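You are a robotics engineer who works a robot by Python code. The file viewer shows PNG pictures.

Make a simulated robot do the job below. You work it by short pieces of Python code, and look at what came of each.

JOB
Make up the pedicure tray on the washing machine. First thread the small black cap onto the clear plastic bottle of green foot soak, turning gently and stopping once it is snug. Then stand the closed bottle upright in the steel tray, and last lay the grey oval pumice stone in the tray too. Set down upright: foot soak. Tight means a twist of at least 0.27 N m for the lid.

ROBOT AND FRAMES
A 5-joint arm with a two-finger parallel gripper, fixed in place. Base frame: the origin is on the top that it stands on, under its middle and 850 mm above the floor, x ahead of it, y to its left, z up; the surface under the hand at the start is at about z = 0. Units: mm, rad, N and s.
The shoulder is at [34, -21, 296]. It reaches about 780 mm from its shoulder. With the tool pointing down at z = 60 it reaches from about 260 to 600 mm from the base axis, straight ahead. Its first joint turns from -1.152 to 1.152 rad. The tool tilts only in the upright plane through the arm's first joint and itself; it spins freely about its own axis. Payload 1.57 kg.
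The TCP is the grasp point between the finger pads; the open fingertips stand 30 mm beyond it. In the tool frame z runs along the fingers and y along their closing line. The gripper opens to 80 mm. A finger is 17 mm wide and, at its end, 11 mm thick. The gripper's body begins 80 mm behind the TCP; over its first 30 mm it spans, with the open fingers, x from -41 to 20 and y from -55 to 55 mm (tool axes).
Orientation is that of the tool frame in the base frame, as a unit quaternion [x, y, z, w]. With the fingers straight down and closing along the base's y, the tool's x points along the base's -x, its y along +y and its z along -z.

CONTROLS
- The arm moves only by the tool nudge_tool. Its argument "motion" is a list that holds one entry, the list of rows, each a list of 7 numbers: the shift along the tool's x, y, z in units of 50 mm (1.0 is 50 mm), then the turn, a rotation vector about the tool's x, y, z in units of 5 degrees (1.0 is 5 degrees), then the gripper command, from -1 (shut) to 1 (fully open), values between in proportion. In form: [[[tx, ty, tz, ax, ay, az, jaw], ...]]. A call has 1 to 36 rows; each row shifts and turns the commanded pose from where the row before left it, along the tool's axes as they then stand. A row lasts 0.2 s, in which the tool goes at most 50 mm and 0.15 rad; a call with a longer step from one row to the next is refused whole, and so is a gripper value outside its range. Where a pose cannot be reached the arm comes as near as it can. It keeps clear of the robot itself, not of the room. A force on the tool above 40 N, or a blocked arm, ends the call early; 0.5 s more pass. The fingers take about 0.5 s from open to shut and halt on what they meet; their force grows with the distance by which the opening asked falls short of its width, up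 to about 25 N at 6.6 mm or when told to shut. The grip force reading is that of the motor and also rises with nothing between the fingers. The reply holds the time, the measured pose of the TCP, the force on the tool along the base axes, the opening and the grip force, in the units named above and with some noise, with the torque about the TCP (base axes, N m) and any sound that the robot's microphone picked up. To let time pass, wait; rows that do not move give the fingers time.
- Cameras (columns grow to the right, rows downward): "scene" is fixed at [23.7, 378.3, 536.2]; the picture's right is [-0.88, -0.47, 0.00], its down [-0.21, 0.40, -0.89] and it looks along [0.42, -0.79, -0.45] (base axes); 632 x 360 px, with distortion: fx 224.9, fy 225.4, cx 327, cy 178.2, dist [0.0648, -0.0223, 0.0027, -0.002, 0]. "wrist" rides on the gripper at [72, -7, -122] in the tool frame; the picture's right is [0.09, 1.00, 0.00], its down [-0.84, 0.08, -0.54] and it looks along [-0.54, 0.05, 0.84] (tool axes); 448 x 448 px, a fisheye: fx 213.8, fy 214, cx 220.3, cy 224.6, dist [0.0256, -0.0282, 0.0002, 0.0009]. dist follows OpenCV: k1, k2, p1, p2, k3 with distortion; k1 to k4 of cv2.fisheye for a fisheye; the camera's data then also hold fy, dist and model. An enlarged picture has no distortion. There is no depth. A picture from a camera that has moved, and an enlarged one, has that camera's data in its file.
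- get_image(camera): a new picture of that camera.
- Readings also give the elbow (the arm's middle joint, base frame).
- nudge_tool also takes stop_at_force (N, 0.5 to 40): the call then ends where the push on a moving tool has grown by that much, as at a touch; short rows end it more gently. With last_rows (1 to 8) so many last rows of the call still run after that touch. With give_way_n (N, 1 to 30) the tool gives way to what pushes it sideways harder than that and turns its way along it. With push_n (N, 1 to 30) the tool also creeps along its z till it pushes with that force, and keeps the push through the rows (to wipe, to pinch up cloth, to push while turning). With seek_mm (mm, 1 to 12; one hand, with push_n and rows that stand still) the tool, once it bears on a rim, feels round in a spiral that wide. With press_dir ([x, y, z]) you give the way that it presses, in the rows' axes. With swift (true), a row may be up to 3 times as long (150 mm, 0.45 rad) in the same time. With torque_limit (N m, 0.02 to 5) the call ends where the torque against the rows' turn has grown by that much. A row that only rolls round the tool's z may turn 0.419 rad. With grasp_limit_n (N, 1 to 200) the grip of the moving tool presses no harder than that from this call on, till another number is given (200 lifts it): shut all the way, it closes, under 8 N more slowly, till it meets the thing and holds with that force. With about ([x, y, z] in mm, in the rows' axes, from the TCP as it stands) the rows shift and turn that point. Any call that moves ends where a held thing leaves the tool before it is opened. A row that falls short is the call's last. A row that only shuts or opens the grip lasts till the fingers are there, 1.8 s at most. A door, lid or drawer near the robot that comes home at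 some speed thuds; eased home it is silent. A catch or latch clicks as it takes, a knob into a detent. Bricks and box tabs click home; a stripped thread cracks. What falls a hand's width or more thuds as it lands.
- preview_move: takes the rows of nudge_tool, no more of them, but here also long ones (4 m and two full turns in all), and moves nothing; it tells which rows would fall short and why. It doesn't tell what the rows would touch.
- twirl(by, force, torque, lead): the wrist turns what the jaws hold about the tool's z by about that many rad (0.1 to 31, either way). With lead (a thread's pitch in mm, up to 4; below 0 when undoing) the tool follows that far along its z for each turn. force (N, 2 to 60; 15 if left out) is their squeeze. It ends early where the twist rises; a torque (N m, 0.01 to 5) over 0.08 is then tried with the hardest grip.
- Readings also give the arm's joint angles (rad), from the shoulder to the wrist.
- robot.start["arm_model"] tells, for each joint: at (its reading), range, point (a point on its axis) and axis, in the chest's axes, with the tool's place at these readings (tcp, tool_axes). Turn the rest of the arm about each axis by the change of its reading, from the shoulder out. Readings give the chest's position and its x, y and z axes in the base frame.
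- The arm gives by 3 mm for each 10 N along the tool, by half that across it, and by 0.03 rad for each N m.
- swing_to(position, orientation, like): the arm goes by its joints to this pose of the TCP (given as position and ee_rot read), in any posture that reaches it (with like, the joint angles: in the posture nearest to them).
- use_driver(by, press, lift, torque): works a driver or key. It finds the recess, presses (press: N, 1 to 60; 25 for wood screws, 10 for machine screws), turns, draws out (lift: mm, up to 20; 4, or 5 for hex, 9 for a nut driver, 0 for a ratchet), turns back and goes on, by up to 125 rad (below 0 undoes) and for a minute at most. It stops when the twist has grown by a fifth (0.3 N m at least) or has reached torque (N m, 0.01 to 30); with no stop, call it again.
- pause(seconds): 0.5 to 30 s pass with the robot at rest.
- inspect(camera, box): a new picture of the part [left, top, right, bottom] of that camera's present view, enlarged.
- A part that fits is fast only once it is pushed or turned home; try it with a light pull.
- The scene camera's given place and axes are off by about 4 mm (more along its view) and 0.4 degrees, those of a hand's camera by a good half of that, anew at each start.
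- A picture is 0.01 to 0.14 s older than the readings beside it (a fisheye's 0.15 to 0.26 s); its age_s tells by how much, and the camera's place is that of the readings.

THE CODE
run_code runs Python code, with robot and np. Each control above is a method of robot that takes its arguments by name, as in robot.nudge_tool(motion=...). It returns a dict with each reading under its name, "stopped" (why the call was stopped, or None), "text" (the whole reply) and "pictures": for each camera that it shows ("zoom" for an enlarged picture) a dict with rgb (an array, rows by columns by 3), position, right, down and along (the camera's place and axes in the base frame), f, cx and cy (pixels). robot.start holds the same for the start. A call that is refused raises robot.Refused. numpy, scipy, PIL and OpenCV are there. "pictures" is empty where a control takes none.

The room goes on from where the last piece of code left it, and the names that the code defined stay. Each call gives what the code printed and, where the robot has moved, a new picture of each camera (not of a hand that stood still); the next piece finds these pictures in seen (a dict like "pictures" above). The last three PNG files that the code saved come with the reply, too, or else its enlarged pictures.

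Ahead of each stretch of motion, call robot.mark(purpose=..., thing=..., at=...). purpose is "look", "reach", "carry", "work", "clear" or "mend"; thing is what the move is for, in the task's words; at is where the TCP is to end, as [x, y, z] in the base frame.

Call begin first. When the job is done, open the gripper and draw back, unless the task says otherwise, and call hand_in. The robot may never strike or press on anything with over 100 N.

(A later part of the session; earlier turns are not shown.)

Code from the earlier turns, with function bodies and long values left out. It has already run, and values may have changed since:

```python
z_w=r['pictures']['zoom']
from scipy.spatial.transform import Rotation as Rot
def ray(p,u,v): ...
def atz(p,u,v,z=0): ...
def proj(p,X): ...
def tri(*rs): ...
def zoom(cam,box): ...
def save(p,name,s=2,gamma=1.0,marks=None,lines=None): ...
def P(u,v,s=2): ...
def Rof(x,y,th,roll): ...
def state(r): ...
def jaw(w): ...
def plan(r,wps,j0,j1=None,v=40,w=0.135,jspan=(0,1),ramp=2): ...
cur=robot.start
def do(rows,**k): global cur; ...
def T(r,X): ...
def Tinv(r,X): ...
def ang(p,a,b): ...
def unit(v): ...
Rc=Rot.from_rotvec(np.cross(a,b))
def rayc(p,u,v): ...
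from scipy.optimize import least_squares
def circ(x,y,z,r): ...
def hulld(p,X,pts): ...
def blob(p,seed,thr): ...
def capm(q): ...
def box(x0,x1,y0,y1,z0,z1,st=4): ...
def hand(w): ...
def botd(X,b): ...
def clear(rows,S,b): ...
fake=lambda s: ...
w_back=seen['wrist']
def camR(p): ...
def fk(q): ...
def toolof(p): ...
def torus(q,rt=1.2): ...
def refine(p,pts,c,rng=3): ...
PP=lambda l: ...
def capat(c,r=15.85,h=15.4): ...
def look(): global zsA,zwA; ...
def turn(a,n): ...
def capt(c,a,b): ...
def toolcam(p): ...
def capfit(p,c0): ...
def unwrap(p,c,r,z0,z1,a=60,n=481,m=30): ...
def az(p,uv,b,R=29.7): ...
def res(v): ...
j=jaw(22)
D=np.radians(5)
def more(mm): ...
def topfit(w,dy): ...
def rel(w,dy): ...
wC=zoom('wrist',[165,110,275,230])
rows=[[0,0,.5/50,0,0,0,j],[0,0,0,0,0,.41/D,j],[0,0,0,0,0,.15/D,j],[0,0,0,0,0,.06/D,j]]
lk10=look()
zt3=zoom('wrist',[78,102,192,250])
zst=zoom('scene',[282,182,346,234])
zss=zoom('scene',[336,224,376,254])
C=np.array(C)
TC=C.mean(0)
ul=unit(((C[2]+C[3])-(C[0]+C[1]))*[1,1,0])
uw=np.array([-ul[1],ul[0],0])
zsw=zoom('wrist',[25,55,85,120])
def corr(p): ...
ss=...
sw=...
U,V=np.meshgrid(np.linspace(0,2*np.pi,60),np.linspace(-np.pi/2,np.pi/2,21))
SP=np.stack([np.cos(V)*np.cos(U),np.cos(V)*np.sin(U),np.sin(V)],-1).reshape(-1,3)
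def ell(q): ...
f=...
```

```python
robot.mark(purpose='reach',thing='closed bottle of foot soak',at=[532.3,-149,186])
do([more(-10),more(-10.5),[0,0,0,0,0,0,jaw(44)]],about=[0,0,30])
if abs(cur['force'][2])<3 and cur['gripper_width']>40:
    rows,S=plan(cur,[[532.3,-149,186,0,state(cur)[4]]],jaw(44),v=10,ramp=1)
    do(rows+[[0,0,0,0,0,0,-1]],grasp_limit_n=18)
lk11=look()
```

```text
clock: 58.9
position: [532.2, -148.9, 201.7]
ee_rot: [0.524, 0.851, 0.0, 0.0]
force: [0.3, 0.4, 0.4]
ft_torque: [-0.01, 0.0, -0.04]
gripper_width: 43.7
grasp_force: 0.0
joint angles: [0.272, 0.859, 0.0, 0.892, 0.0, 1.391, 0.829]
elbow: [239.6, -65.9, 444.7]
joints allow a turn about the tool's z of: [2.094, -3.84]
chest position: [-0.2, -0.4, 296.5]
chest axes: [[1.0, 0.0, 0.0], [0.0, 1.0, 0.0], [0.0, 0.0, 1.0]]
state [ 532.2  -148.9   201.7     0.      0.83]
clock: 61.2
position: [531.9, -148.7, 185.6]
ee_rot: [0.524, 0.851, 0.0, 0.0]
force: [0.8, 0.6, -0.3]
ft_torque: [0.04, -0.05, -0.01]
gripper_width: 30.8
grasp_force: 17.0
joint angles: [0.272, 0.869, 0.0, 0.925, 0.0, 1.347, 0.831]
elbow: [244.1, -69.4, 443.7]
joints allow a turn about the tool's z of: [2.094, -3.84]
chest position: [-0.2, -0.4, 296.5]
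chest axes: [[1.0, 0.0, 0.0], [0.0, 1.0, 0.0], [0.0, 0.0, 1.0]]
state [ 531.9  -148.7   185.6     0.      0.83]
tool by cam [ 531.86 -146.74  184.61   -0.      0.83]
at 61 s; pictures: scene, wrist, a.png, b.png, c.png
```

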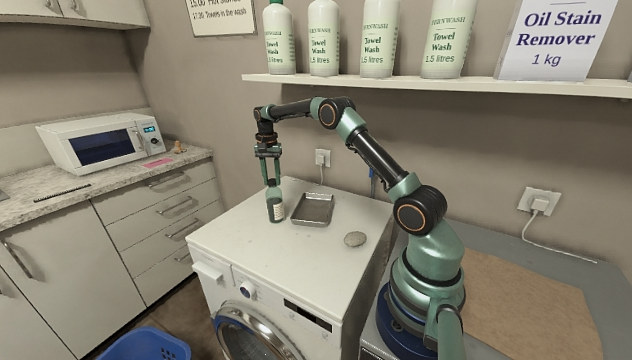

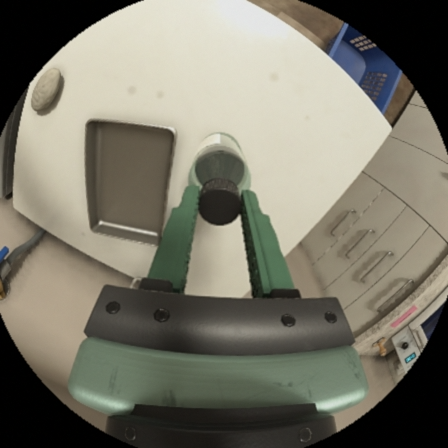

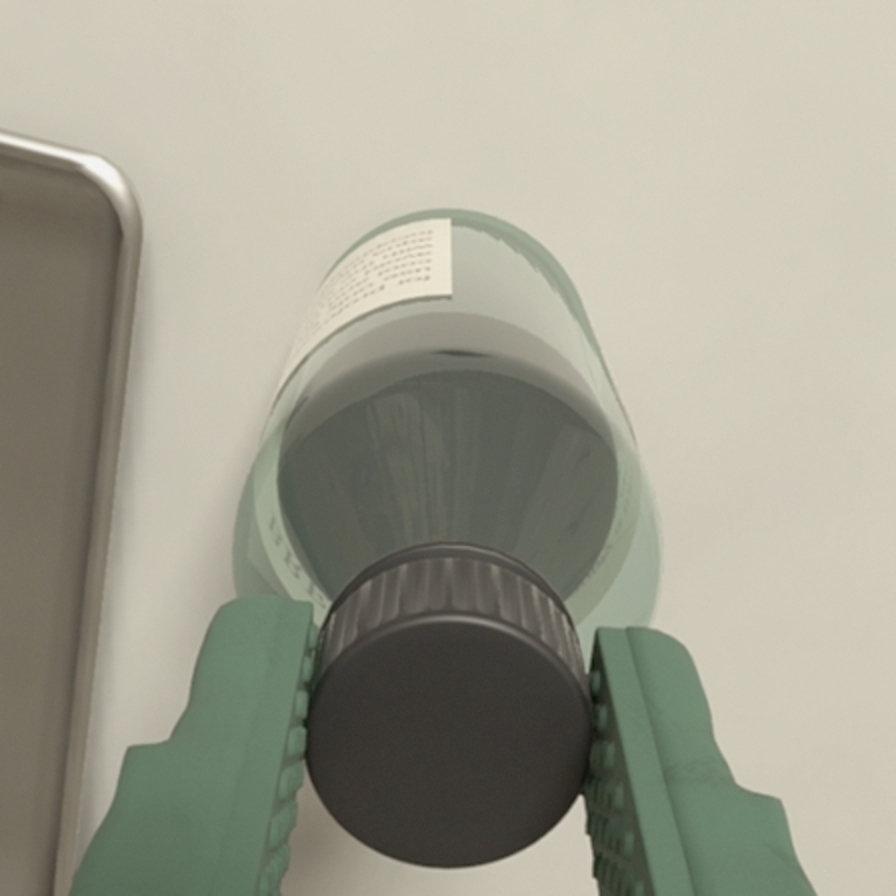

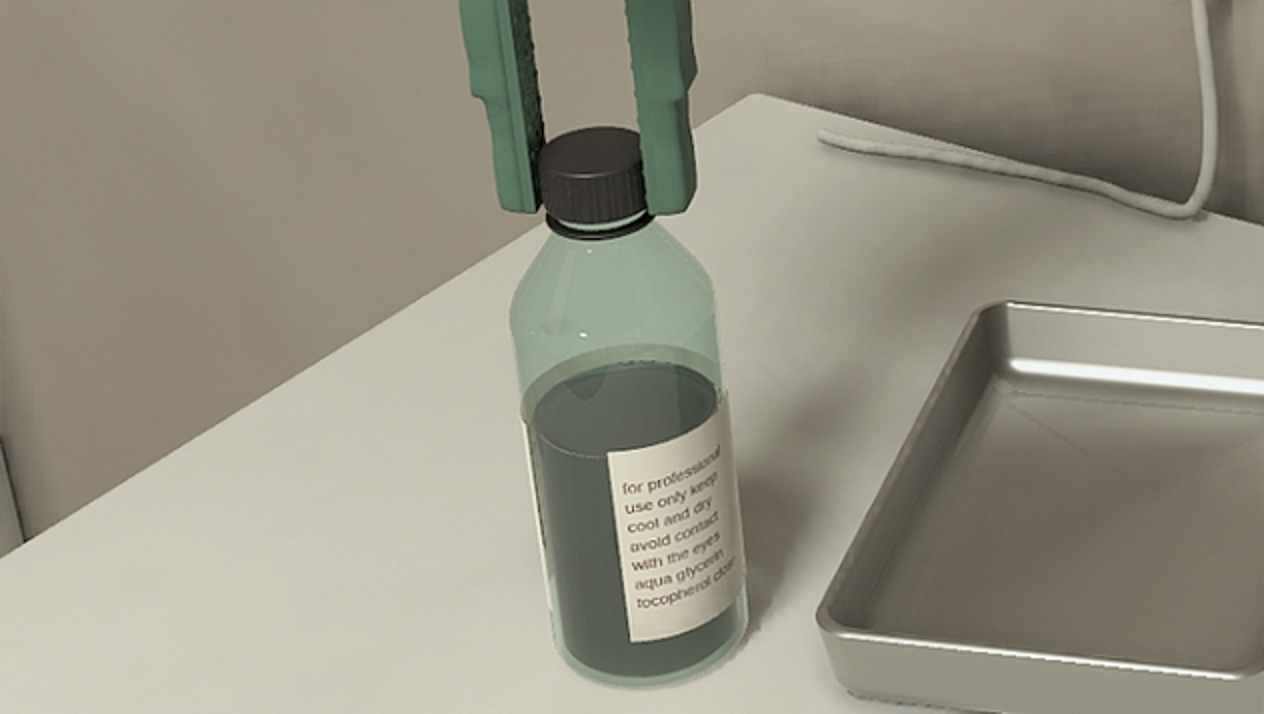

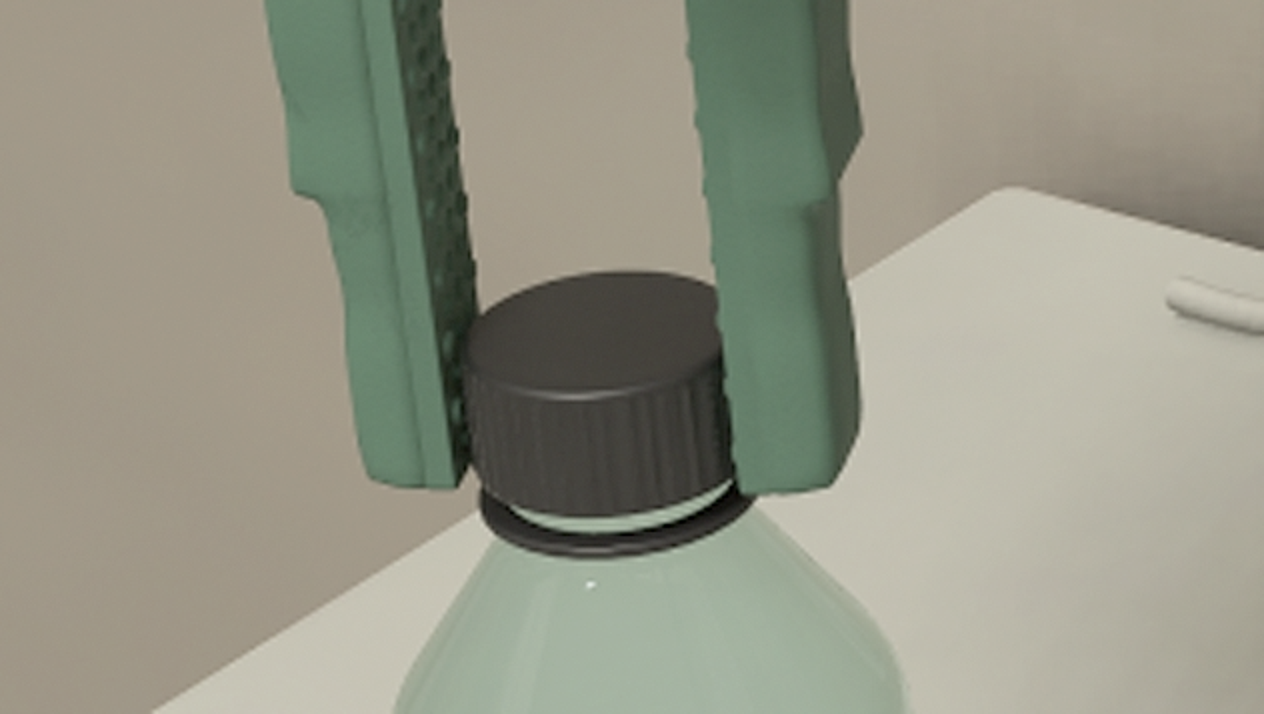

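```python
zsh=zoom('scene',[228,50,328,110]);save(zsh,'a.png')
zsh2=zoom('scene',[470,60,632,290]);save(zsh2,'b.png')
save(w_back,'c.png')
```

```text
at 61 s; pictures: a.png, b.png, c.png
```

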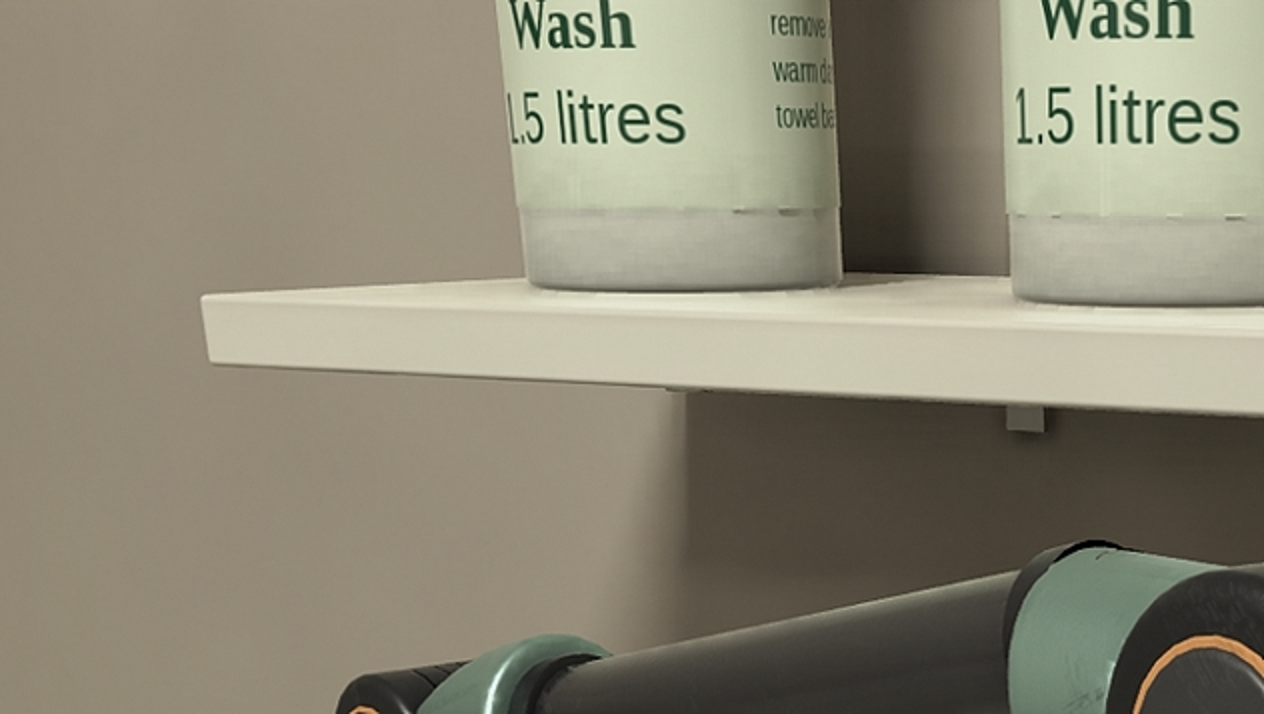

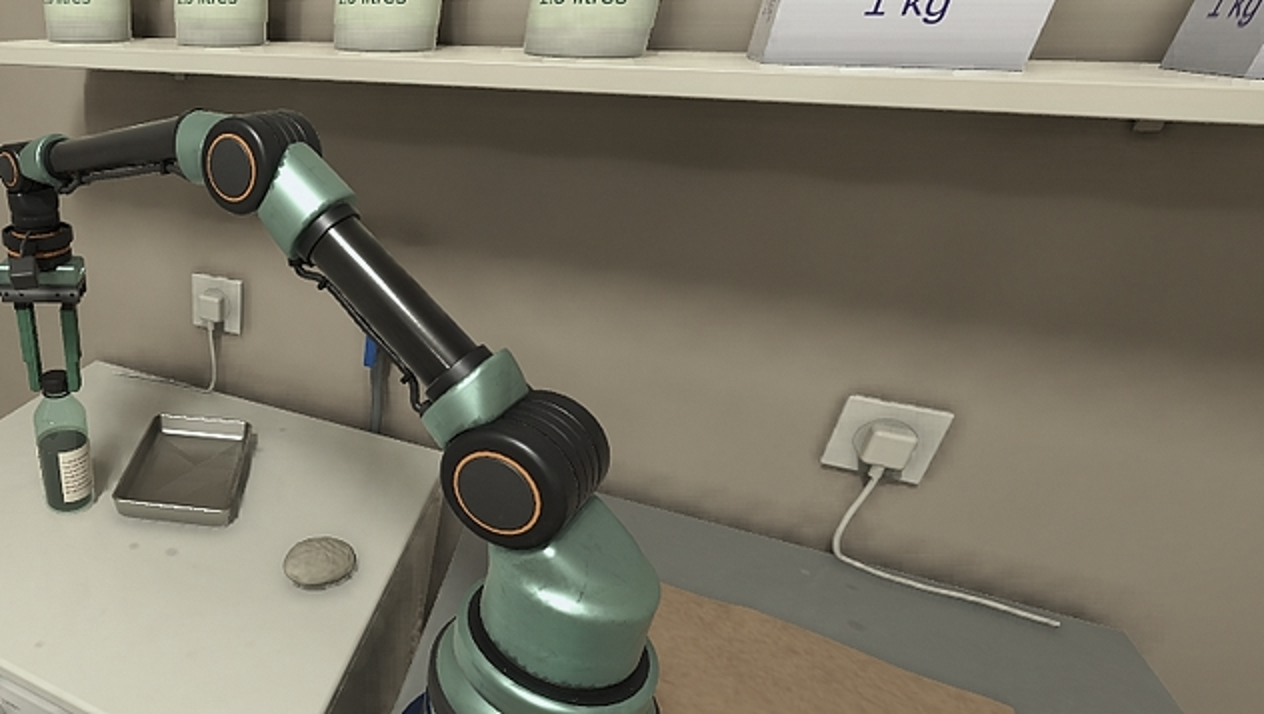

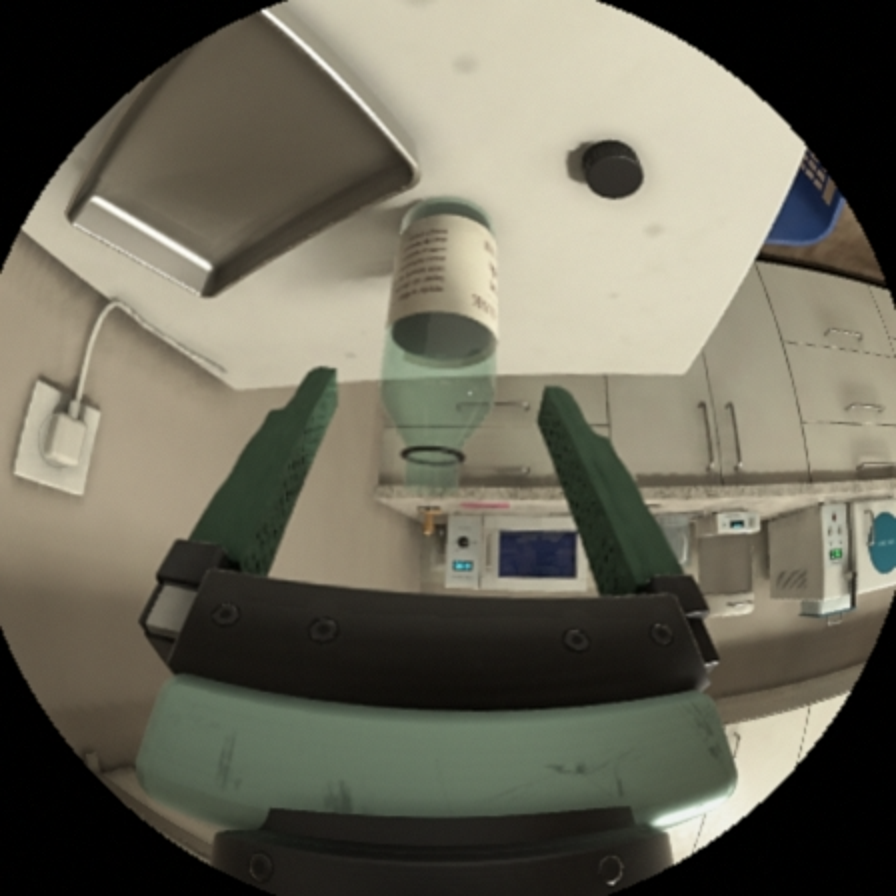

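```python
for a,b in (((241,334),(38,379)),((242,280),(14,474)),((192,274),(83,495))):
    print('socket',tri(rayc(zsh2,*P(*a)),ray(w_back,*P(*b))))
print('bracket',tri(rayc(zsh,*P(1025,430)),ray(w_back,*P(90,752))))
def aty(r,y):o,d=r;return o+d*(y-o[1])/d[1]
for f_ in (ray,rayc):
  for yw in (-490,-510):
    Xb=aty(f_(zsh,*P(680,268)),yw);o,d=f_(zsh,*P(201,296));Xf=o+d*(Xb[0]-o[0])/d[0];o,d=f_(zsh,*P(211,364));Xu=o+d*(Xb[0]-o[0])/d[0]
    print(Xb,Xf,Xu)
```

```text
socket (array([ 475.98, -481.9 ,  100.9 ]), [np.float64(1.382576453475179), np.float64(1.3825764534752707)])
socket (array([ 479.3 , -490.07,  182.28]), [np.float64(0.9279235988166832), np.float64(0.9279235988166036)])
socket (array([ 557.31, -481.8 ,  181.2 ]), [np.float64(1.6470946261618746), np.float64(1.6470946261619288)])
bracket (array([ 574.63, -492.36,  446.46]), [np.float64(0.7884637247110573), np.float64(0.7884637247111734)])
[ 709.7  -490.    498.99] [ 709.7  -262.35  498.27] [ 709.7  -262.19  479.62]
[ 725.5  -510.    498.13] [ 725.5  -277.11  497.4 ] [ 725.5  -276.95  478.32]
[ 720.94 -490.    496.09] [ 720.94 -262.54  496.18] [ 720.94 -262.29  477.36]
[ 737.   -510.    495.16] [ 737.   -277.3   495.26] [ 737.   -277.04  476.01]
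at 61 s; pictures: none, as the robot has not moved
```

```python
ph=np.arctan2(-148.7,531.9);nrm=np.array([-np.sin(ph),np.cos(ph),0])
for uv in ((400,668),(555,634),(620,655),(1020,570),(1095,541)):
    o,d=rayc(zsh,*P(*uv));X=o-d*(o@nrm)/(d@nrm);print(X,np.hypot(*X[:2]))
B2=(TC+46*ul+5*uw)[:2];M=(TC-44*ul+14*uw)[:2];print(B2,M)
rl=state(cur)[4];z0=185.6
wps=[[526,-152,z0+30,0,rl],[500,-167,z0+44,0,rl],[452,-194,z0+44,0,rl],[*M,z0+41,0,rl],[*(TC-12*ul+7*uw)[:2],z0+22,0,rl],[*(TC+25*ul+5*uw)[:2],z0+15,0,rl],[*B2,z0+11,0,rl]]
rows,S=plan(cur,wps,-1,v=20,ramp=2)
for s in S:
    l=(s[:3]-TC)@ul;w_=(s[:3]-TC)@uw
    edge=min(93-abs(l),65-abs(w_))
    print(s[:3],'inside gap',round(edge-30,1),'foot z',round(s[2]-z0,1))
```

```text
[ 553.08 -154.62  416.94] 574.2833974512098
[ 482.28 -134.83  433.09] 500.7735034910155
[ 457.05 -127.77  431.2 ] 474.5757219285308
[322.93 -90.28 462.52] 335.31164404036934
[302.36 -84.53 469.65] 313.9562373225757
[ 451.33 -299.53] [ 430.09 -211.62]
[ 531.67 -148.83  191.92] inside gap -95.6 foot z 6.3
[ 529.85 -149.85  204.38] inside gap -93.6 foot z 18.8
[ 521.86 -154.38  220.49] inside gap -84.5 foot z 34.9
[ 507.05 -162.95  228.44] inside gap -67.7 foot z 42.8
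[ 490.59 -172.17  229.6 ] inside gap -49.1 foot z 44.0
[ 473.82 -181.05  229.6 ] inside gap -30.4 foot z 44.0
[ 457.37 -190.49  229.6 ] inside gap -11.7 foot z 44.0
[ 441.2  -200.38  229.03] inside gap 6.8 foot z 43.4
[ 430.13 -213.87  225.87] inside gap 21.1 foot z 40.3
[ 431.73 -229.7   215.63] inside gap 25.4 foot z 30.0
[ 434.44 -246.24  206.99] inside gap 28.3 foot z 21.4
[ 439.3  -264.18  203.29] inside gap 29.7 foot z 17.7
[ 445.13 -281.96  200.15] inside gap 30.1 foot z 14.6
[ 449.19 -293.7   197.79] inside gap 23.2 foot z 12.2
[ 451.33 -299.53  196.6 ] inside gap 17.0 foot z 11.0
at 61 s; pictures: none, as the robot has not moved
```

```python
robot.mark(purpose='carry',thing='closed bottle of foot soak',at=[float(B2[0]),float(B2[1]),188])
do(rows+[[0,0,0,0,0,0,-1]])
if cur['stopped'] is None:
    do([[0,0,2.5/50,0,0,0,-1]]*2+[[0,0,1.8/50,0,0,0,-1]]*5,stop_at_force=3)
za=zoom('wrist',[130,50,320,240]);save(za,'a.png')
zb=zoom('scene',[275,60,355,235]);save(zb,'b.png')
zc=zoom('scene',[285,165,345,232]);save(zc,'c.png')
```

```text
clock: 63.0
position: [472.2, -181.0, 229.2]
ee_rot: [0.563, 0.827, 0.002, 0.004]
force: [0.7, -0.3, -0.2]
ft_torque: [0.0, 0.02, 0.0]
gripper_width: 11.6
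grasp_force: 0.0
joint angles: [0.368, 0.6, 0.0, 1.215, 0.0, 1.318, 0.827]
elbow: [192.3, -74.3, 495.2]
joints allow a turn about the tool's z of: [2.094, -3.84]
chest position: [-0.2, -0.4, 296.5]
chest axes: [[1.0, 0.0, 0.0], [0.0, 1.0, 0.0], [0.0, 0.0, 1.0]]
stopped in row 7: the held thing left the tool; the commanded pose is now the measured one
state [ 472.2  -181.    229.2     0.01    0.83]
at 63 s; pictures: scene, wrist, a.png, b.png, c.png
```

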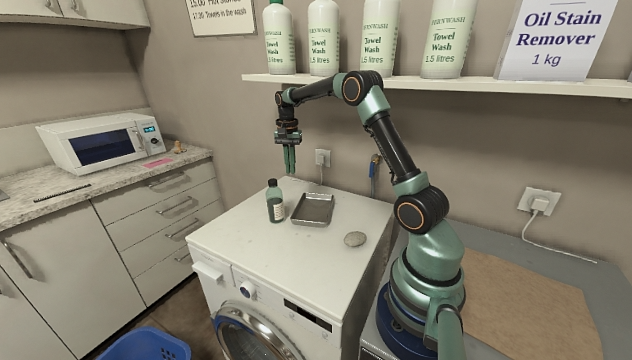

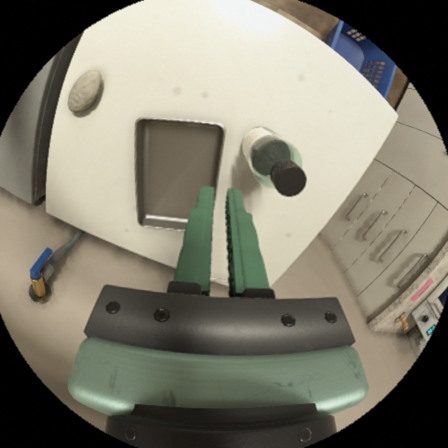

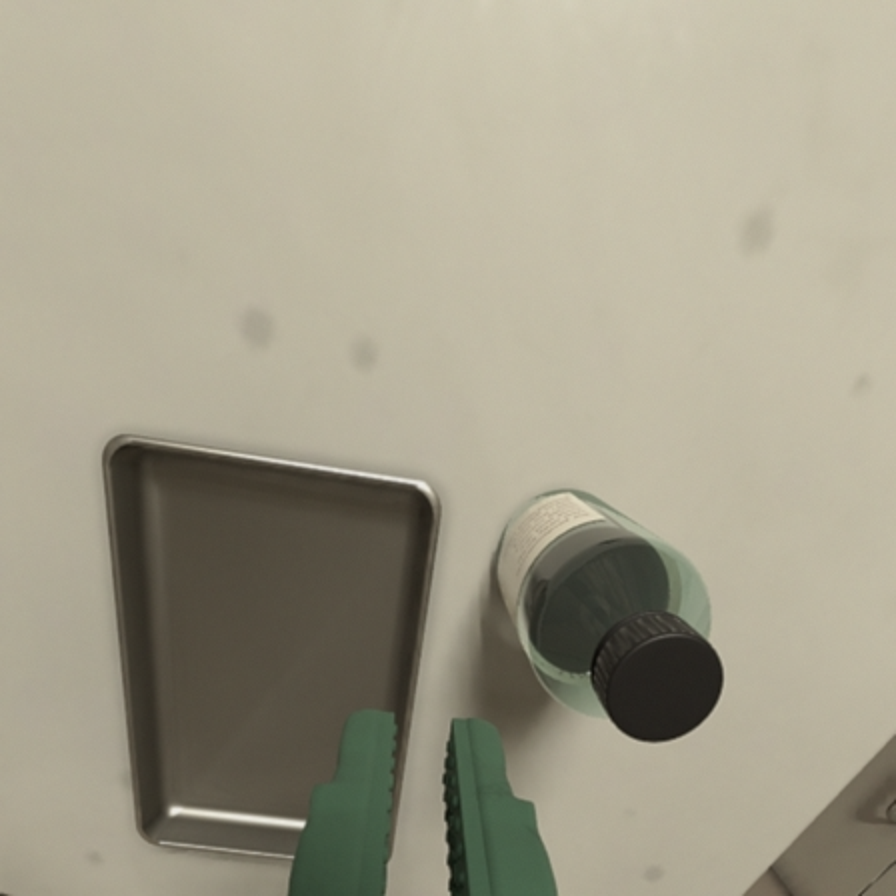

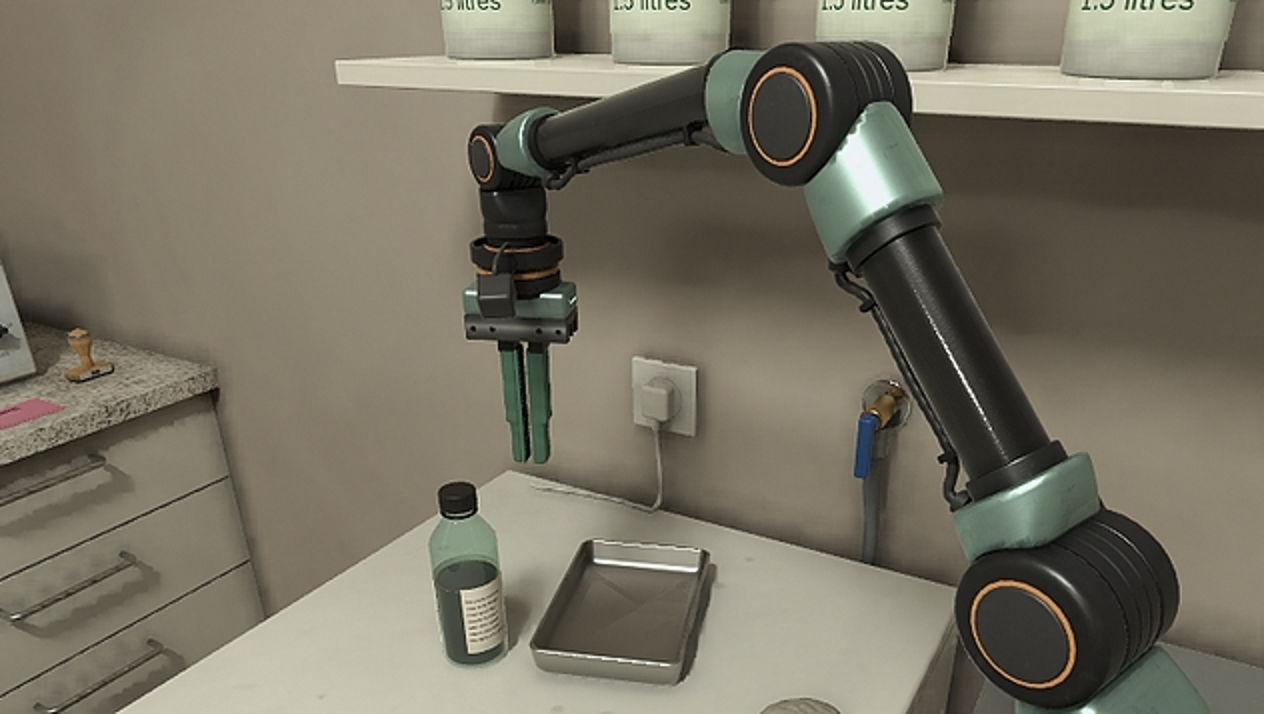

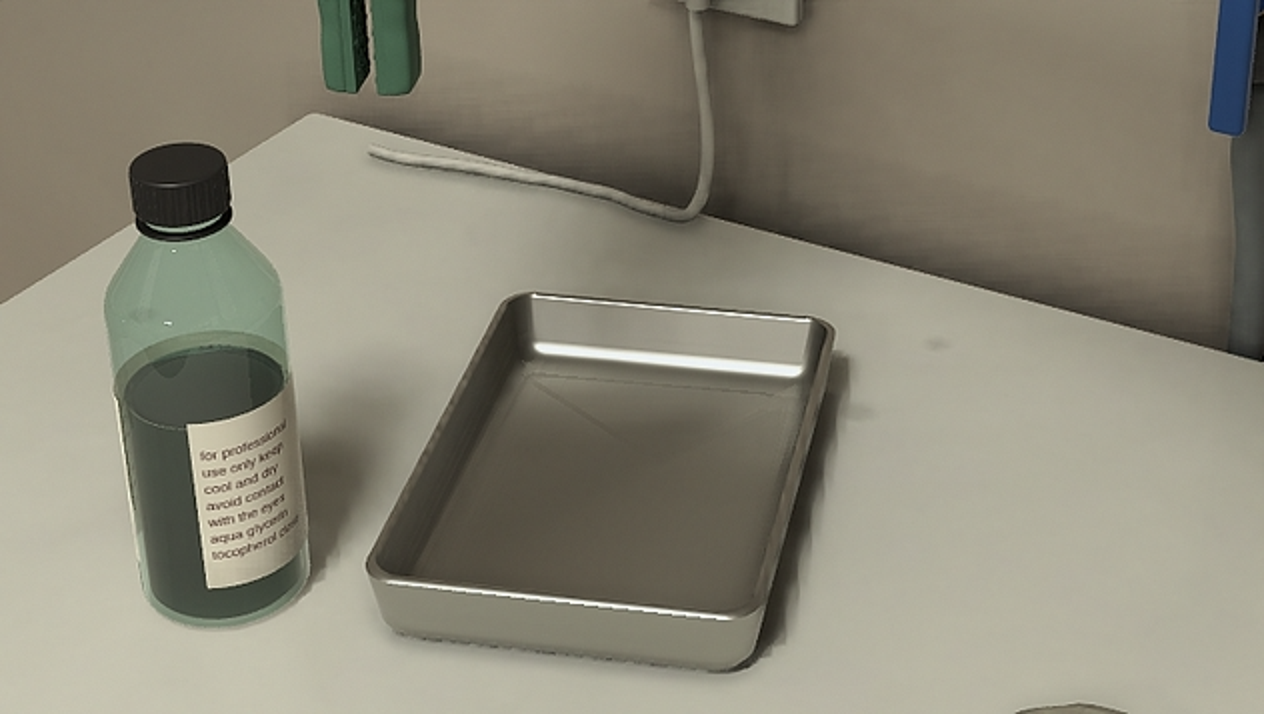

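```python
w=zoom('wrist',[235,118,320,205]);save(w,'a.png',gamma=.7)
z=zoom('scene',[256,170,290,192]);save(z,'b.png',gamma=.7)
z2=zoom('scene',[250,168,300,226]);save(z2,'c.png',gamma=.8)
```

```text
at 63 s; pictures: a.png, b.png, c.png
```

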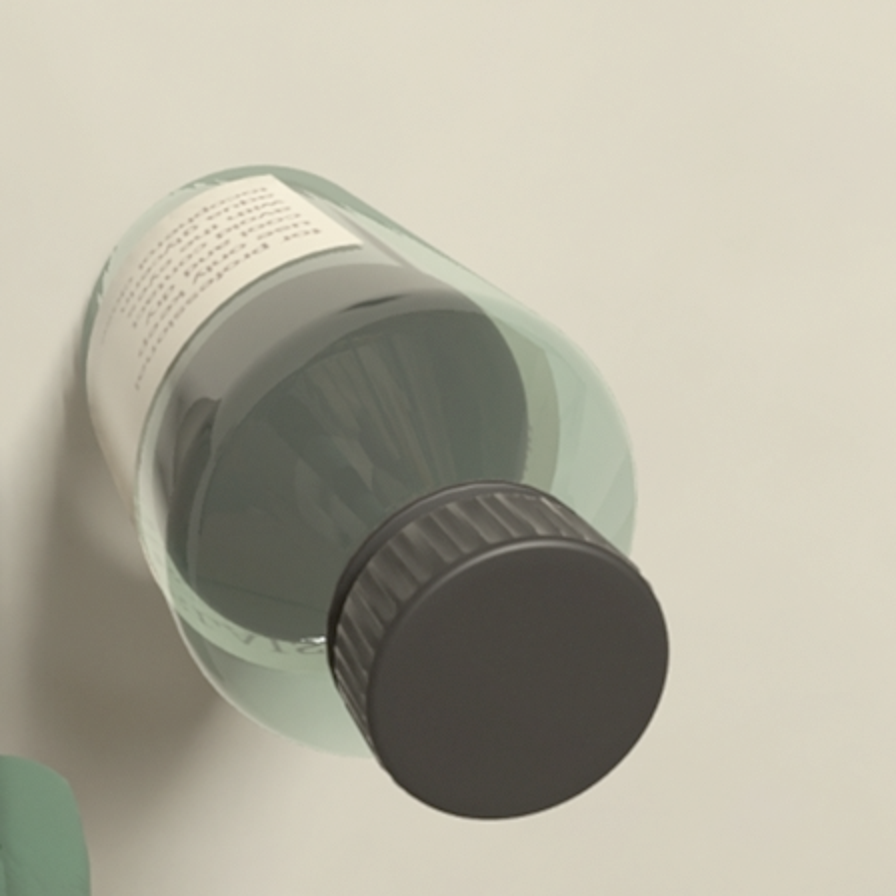

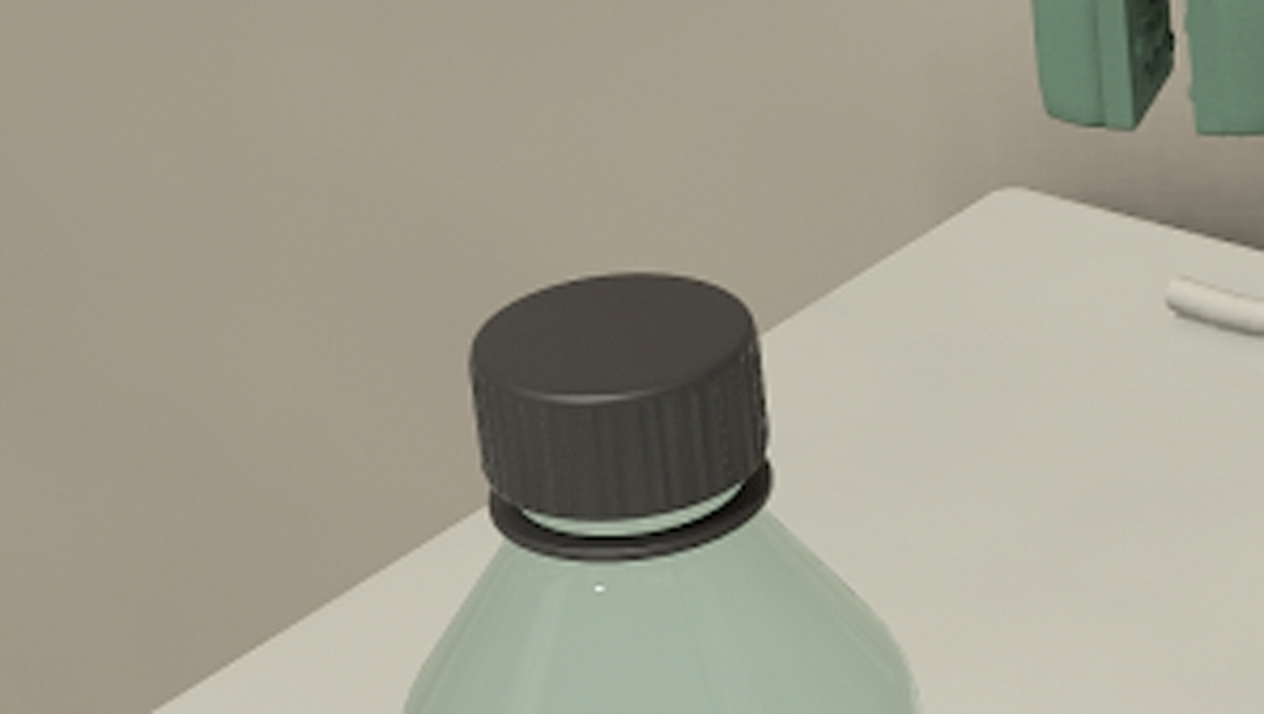

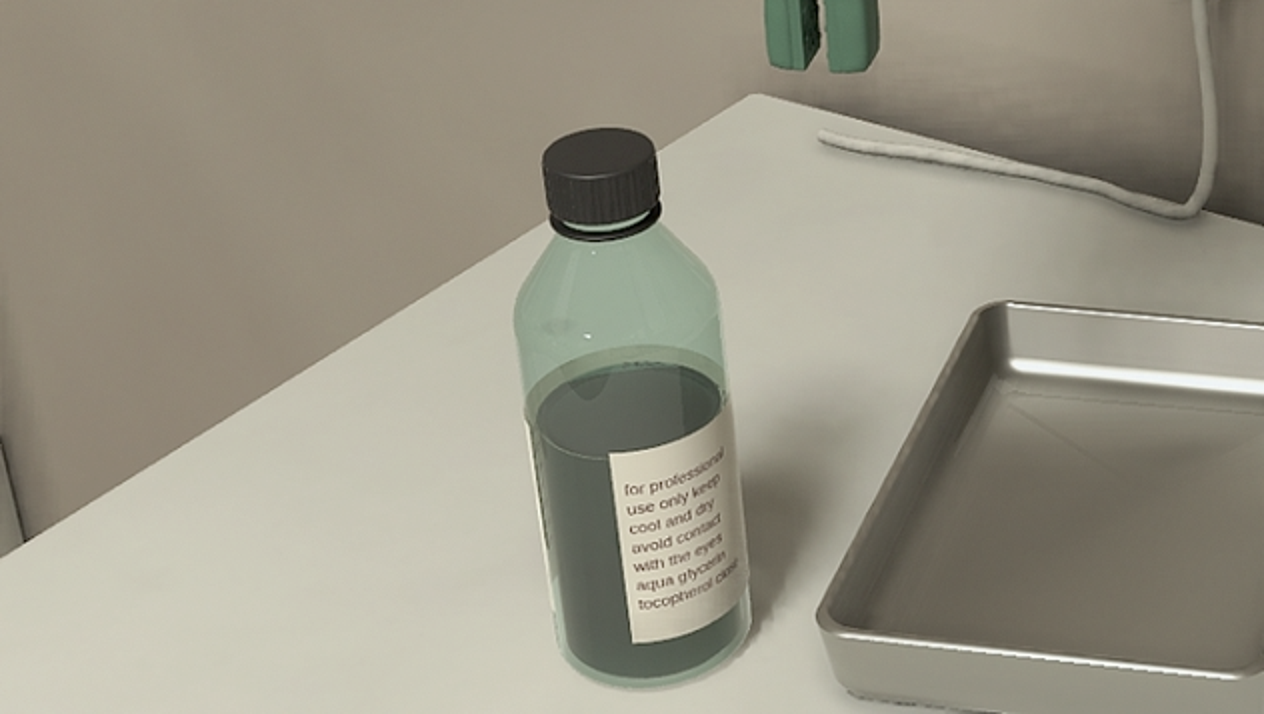

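```python
print(atz(w,*P(519,680),171))
B1=np.array([531,-149.3])
robot.mark(purpose='mend',thing='closed bottle of foot soak',at=[531,-149.3,122])
rl=state(cur)[4]
rows,S=plan(cur,[[515,-158,218,0,rl],[530,-150,185,0,rl],[*B1,160,0,rl],[*B1,122,0,rl]],jaw(12),1,v=24,jspan=(0,.3))
c=clear(rows,S,B1);print(c)
assert c.min()>8
do(rows+[[0,0,0,0,0,0,-1],[0,0,0,0,0,0,-1]],grasp_limit_n=22)
za=zoom('wrist',[140,110,300,300]);save(za,'a.png')
z2=zoom('scene',[250,160,300,226]);save(z2,'b.png',gamma=.8)
```

```text
[ 529.68 -148.88  171.  ]
[36.68 33.42 27.27 20.03 22.59 16.78 10.13 10.01 10.  ]
clock: 67.2
position: [531.6, -150.6, 123.6]
ee_rot: [0.526, 0.851, 0.0, 0.0]
force: [-0.6, -0.1, 2.4]
mean force: [-0.26, 0.06, 0.55]
ft_torque: [0.08, -0.05, -0.02]
gripper_width: 59.4
grasp_force: 22.2
joint angles: [0.276, 0.948, 0.0, 1.0, 0.0, 1.196, 0.831]
elbow: [253.3, -68.9, 429.0]
joints allow a turn about the tool's z of: [2.094, -3.84]
chest position: [-0.2, -0.4, 296.5]
chest axes: [[1.0, 0.0, 0.0], [0.0, 1.0, 0.0], [0.0, 0.0, 1.0]]
state [ 531.6  -150.6   123.6     0.      0.83]
at 67 s; pictures: scene, wrist, a.png, b.png
```

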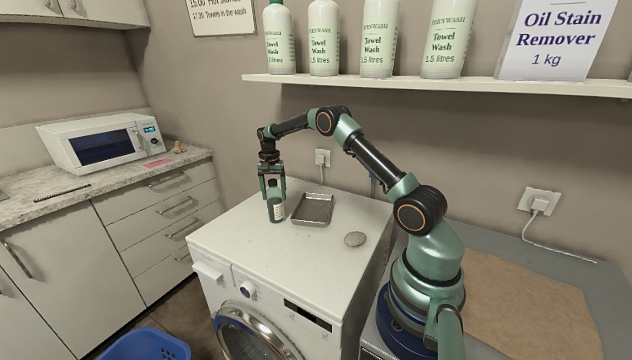

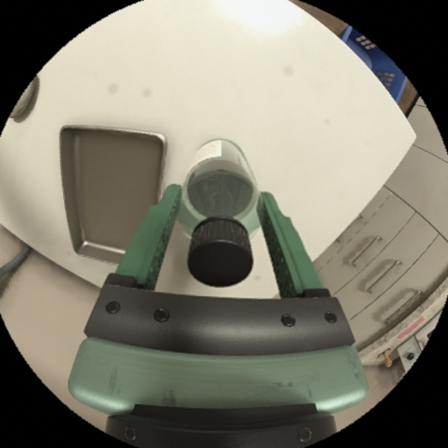

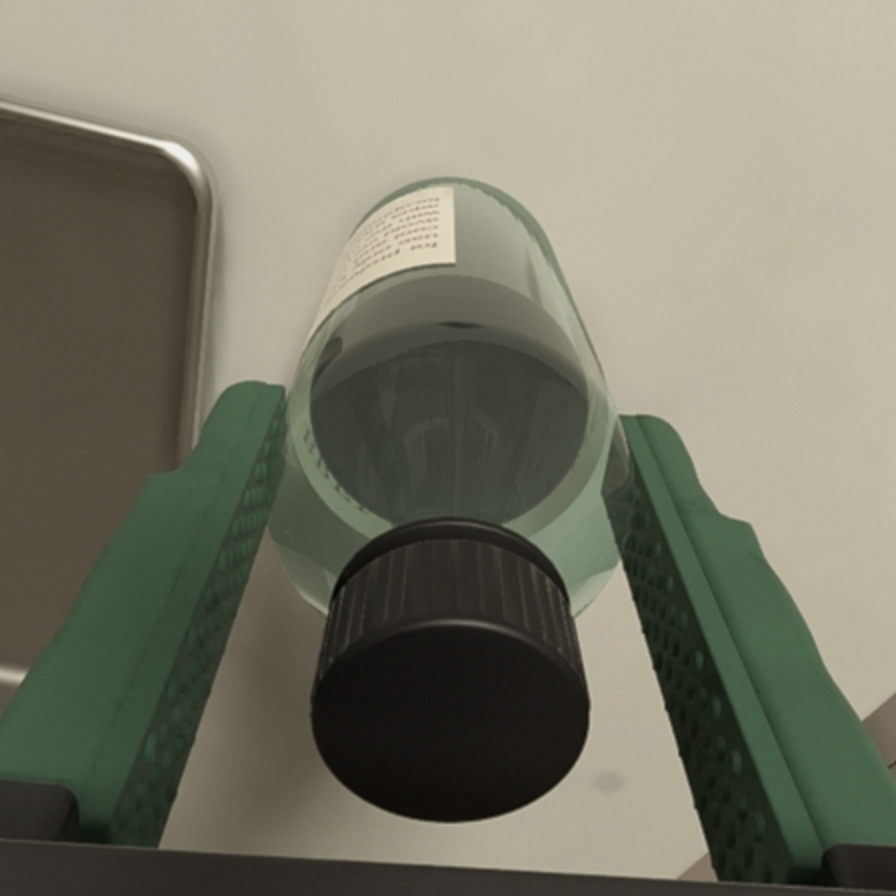

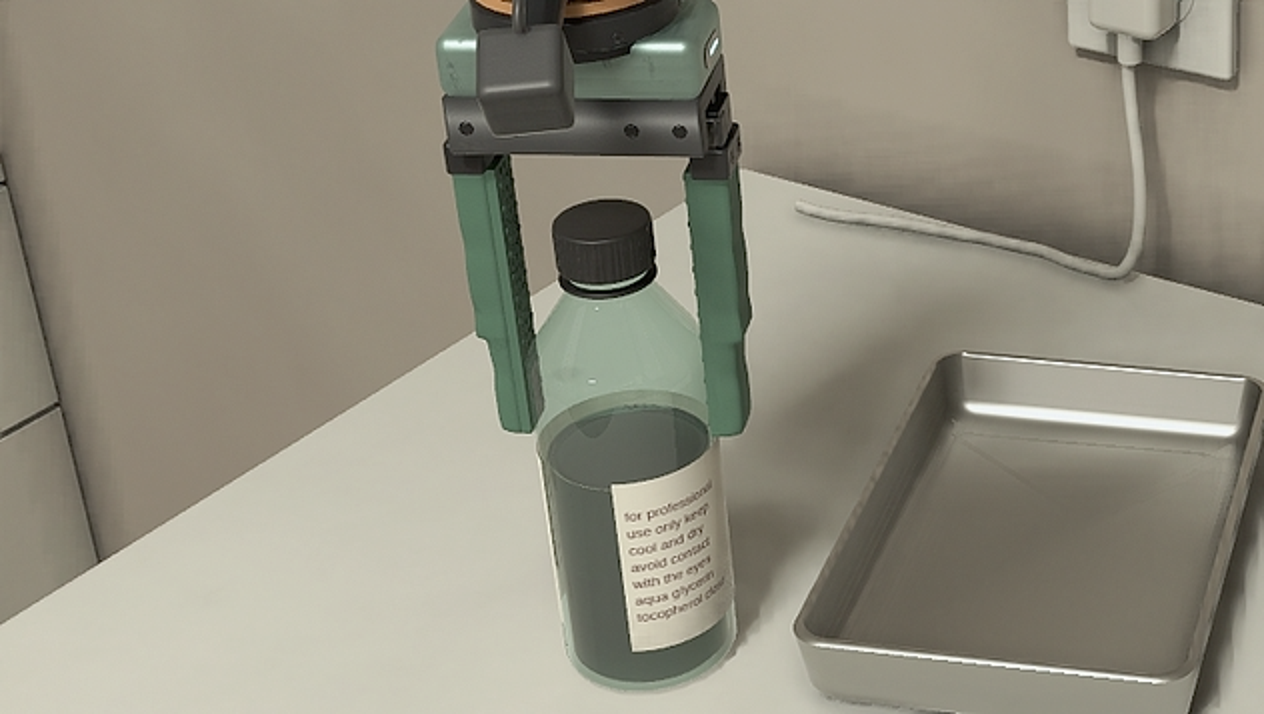

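```python
z0=123.3
robot.mark(purpose='carry',thing='closed bottle of foot soak',at=[float(B2[0]),float(B2[1]),z0+2])
do([[0,0,-3/50,0,0,0,-1],[0,0,-5/50,0,0,0,-1],[0,0,0,0,0,0,-1],[0,0,0,0,0,0,-1]])
zb=zoom('wrist',[140,110,300,300]);save(zb,'a.png')
```

```text
clock: 68.1
position: [532.0, -150.9, 131.8]
ee_rot: [0.526, 0.851, 0.0, 0.0]
force: [-0.2, -0.4, -2.3]
mean force: [-0.18, -0.19, -2.6]
ft_torque: [-0.01, 0.04, -0.03]
gripper_width: 59.4
grasp_force: 22.6
joint angles: [0.276, 0.934, 0.0, 1.0, 0.0, 1.211, 0.831]
elbow: [251.7, -72.6, 431.4]
joints allow a turn about the tool's z of: [2.094, -3.84]
chest position: [-0.2, -0.4, 296.5]
chest axes: [[1.0, 0.0, 0.0], [0.0, 1.0, 0.0], [0.0, 0.0, 1.0]]
state [ 532.   -150.9   131.8     0.      0.83]
at 68 s; pictures: scene, wrist, a.png
```

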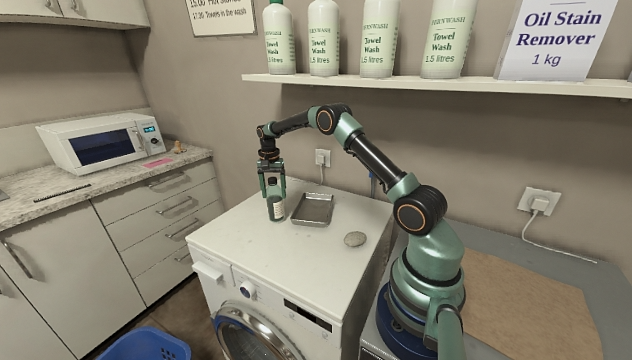

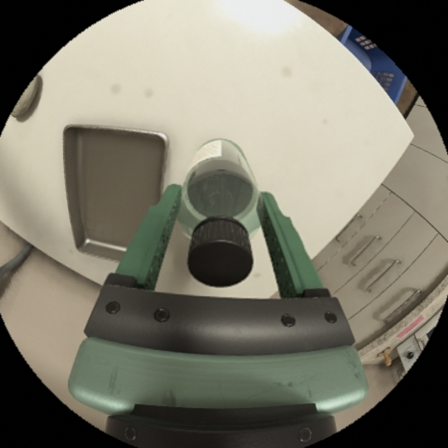

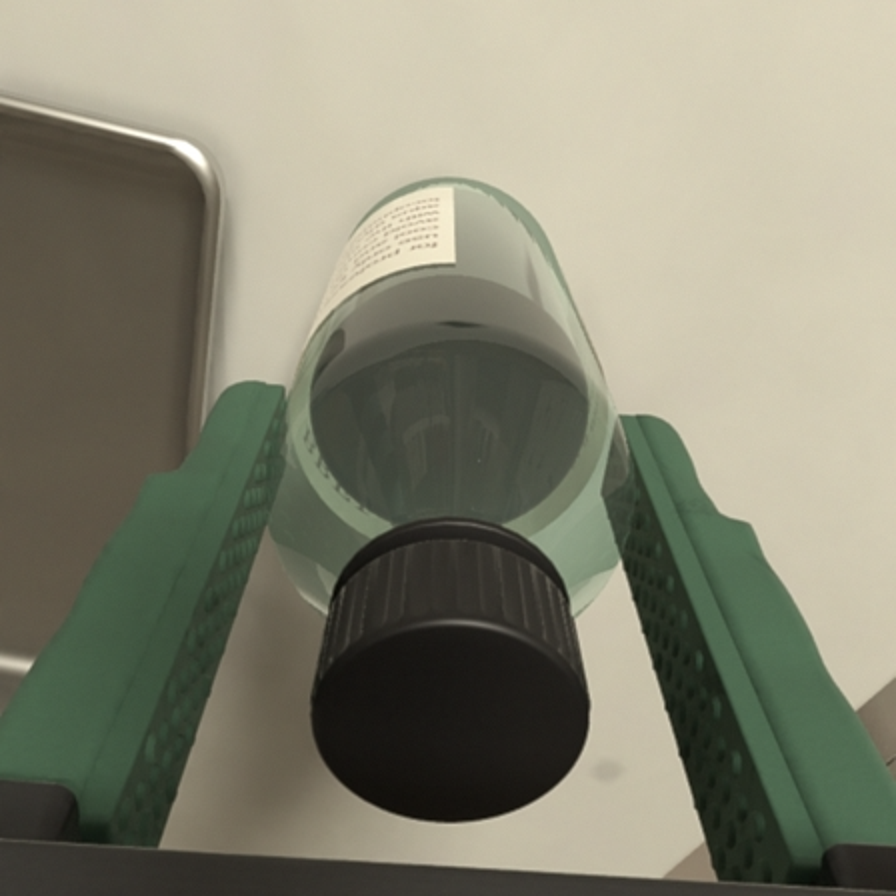

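```python
wps=[[524,-162,z0+38,0,rl],[495,-205,z0+48,0,rl],[456,-272,z0+47,0,.76],[B2[0],B2[1]+4,z0+32,0,.72],[*B2,z0+10,0,.72]]
rows,S=plan(cur,wps,-1,v=19,ramp=3)
for s in S:
    l=(s[:3]-TC)@ul;w_=(s[:3]-TC)@uw
    gap=min(93-abs(l),65-abs(w_))-30
    assert gap>10 or gap<-75 or s[2]-z0>42,(s,gap)
do(rows+[[0,0,0,0,0,0,-1]])
if cur['stopped'] is None:
    do([[0,0,2.5/50,0,0,0,-1]]*2+[[0,0,1.8/50,0,0,0,-1]]*5,stop_at_force=3)
za=zoom('wrist',[130,50,320,290]);save(za,'a.png')
zb=zoom('scene',[275,60,355,235]);save(zb,'b.png')
zc=zoom('scene',[285,155,345,232]);save(zc,'c.png')
```

```text
clock: 71.4
position: [450.3, -297.9, 131.9]
ee_rot: [0.606, 0.796, 0.0, 0.0]
force: [0.9, -0.3, -1.7]
ft_torque: [0.02, 0.02, 0.02]
gripper_width: 59.4
grasp_force: 22.2
joint angles: [0.586, 0.878, 0.0, 1.091, 0.0, 1.173, 0.717]
elbow: [207.7, -140.3, 438.3]
joints allow a turn about the tool's z of: [2.269, -3.665]
chest position: [-0.2, -0.4, 296.5]
chest axes: [[1.0, 0.0, 0.0], [0.0, 1.0, 0.0], [0.0, 0.0, 1.0]]
state [ 450.3  -297.9   131.9     0.      0.72]
clock: 72.8
position: [451.5, -299.1, 126.6]
ee_rot: [0.606, 0.796, 0.0, 0.0]
force: [0.2, -0.4, -2.9]
ft_torque: [0.01, -0.02, -0.04]
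gripper_width: 59.4
grasp_force: 22.2
joint angles: [0.586, 0.888, 0.0, 1.091, 0.0, 1.162, 0.716]
elbow: [211.8, -141.8, 441.9]
joints allow a turn about the tool's z of: [2.269, -3.665]
chest position: [-0.2, -0.4, 296.5]
chest axes: [[1.0, 0.0, 0.0], [0.0, 1.0, 0.0], [0.0, 0.0, 1.0]]
stopped in row 4: the force on the tool changed by as much as was asked; the commanded pose now lies on the row's line, as far along as the tool got
state [ 451.5  -299.1   126.6     0.      0.72]
at 73 s; pictures: scene, wrist, a.png, b.png, c.png
```

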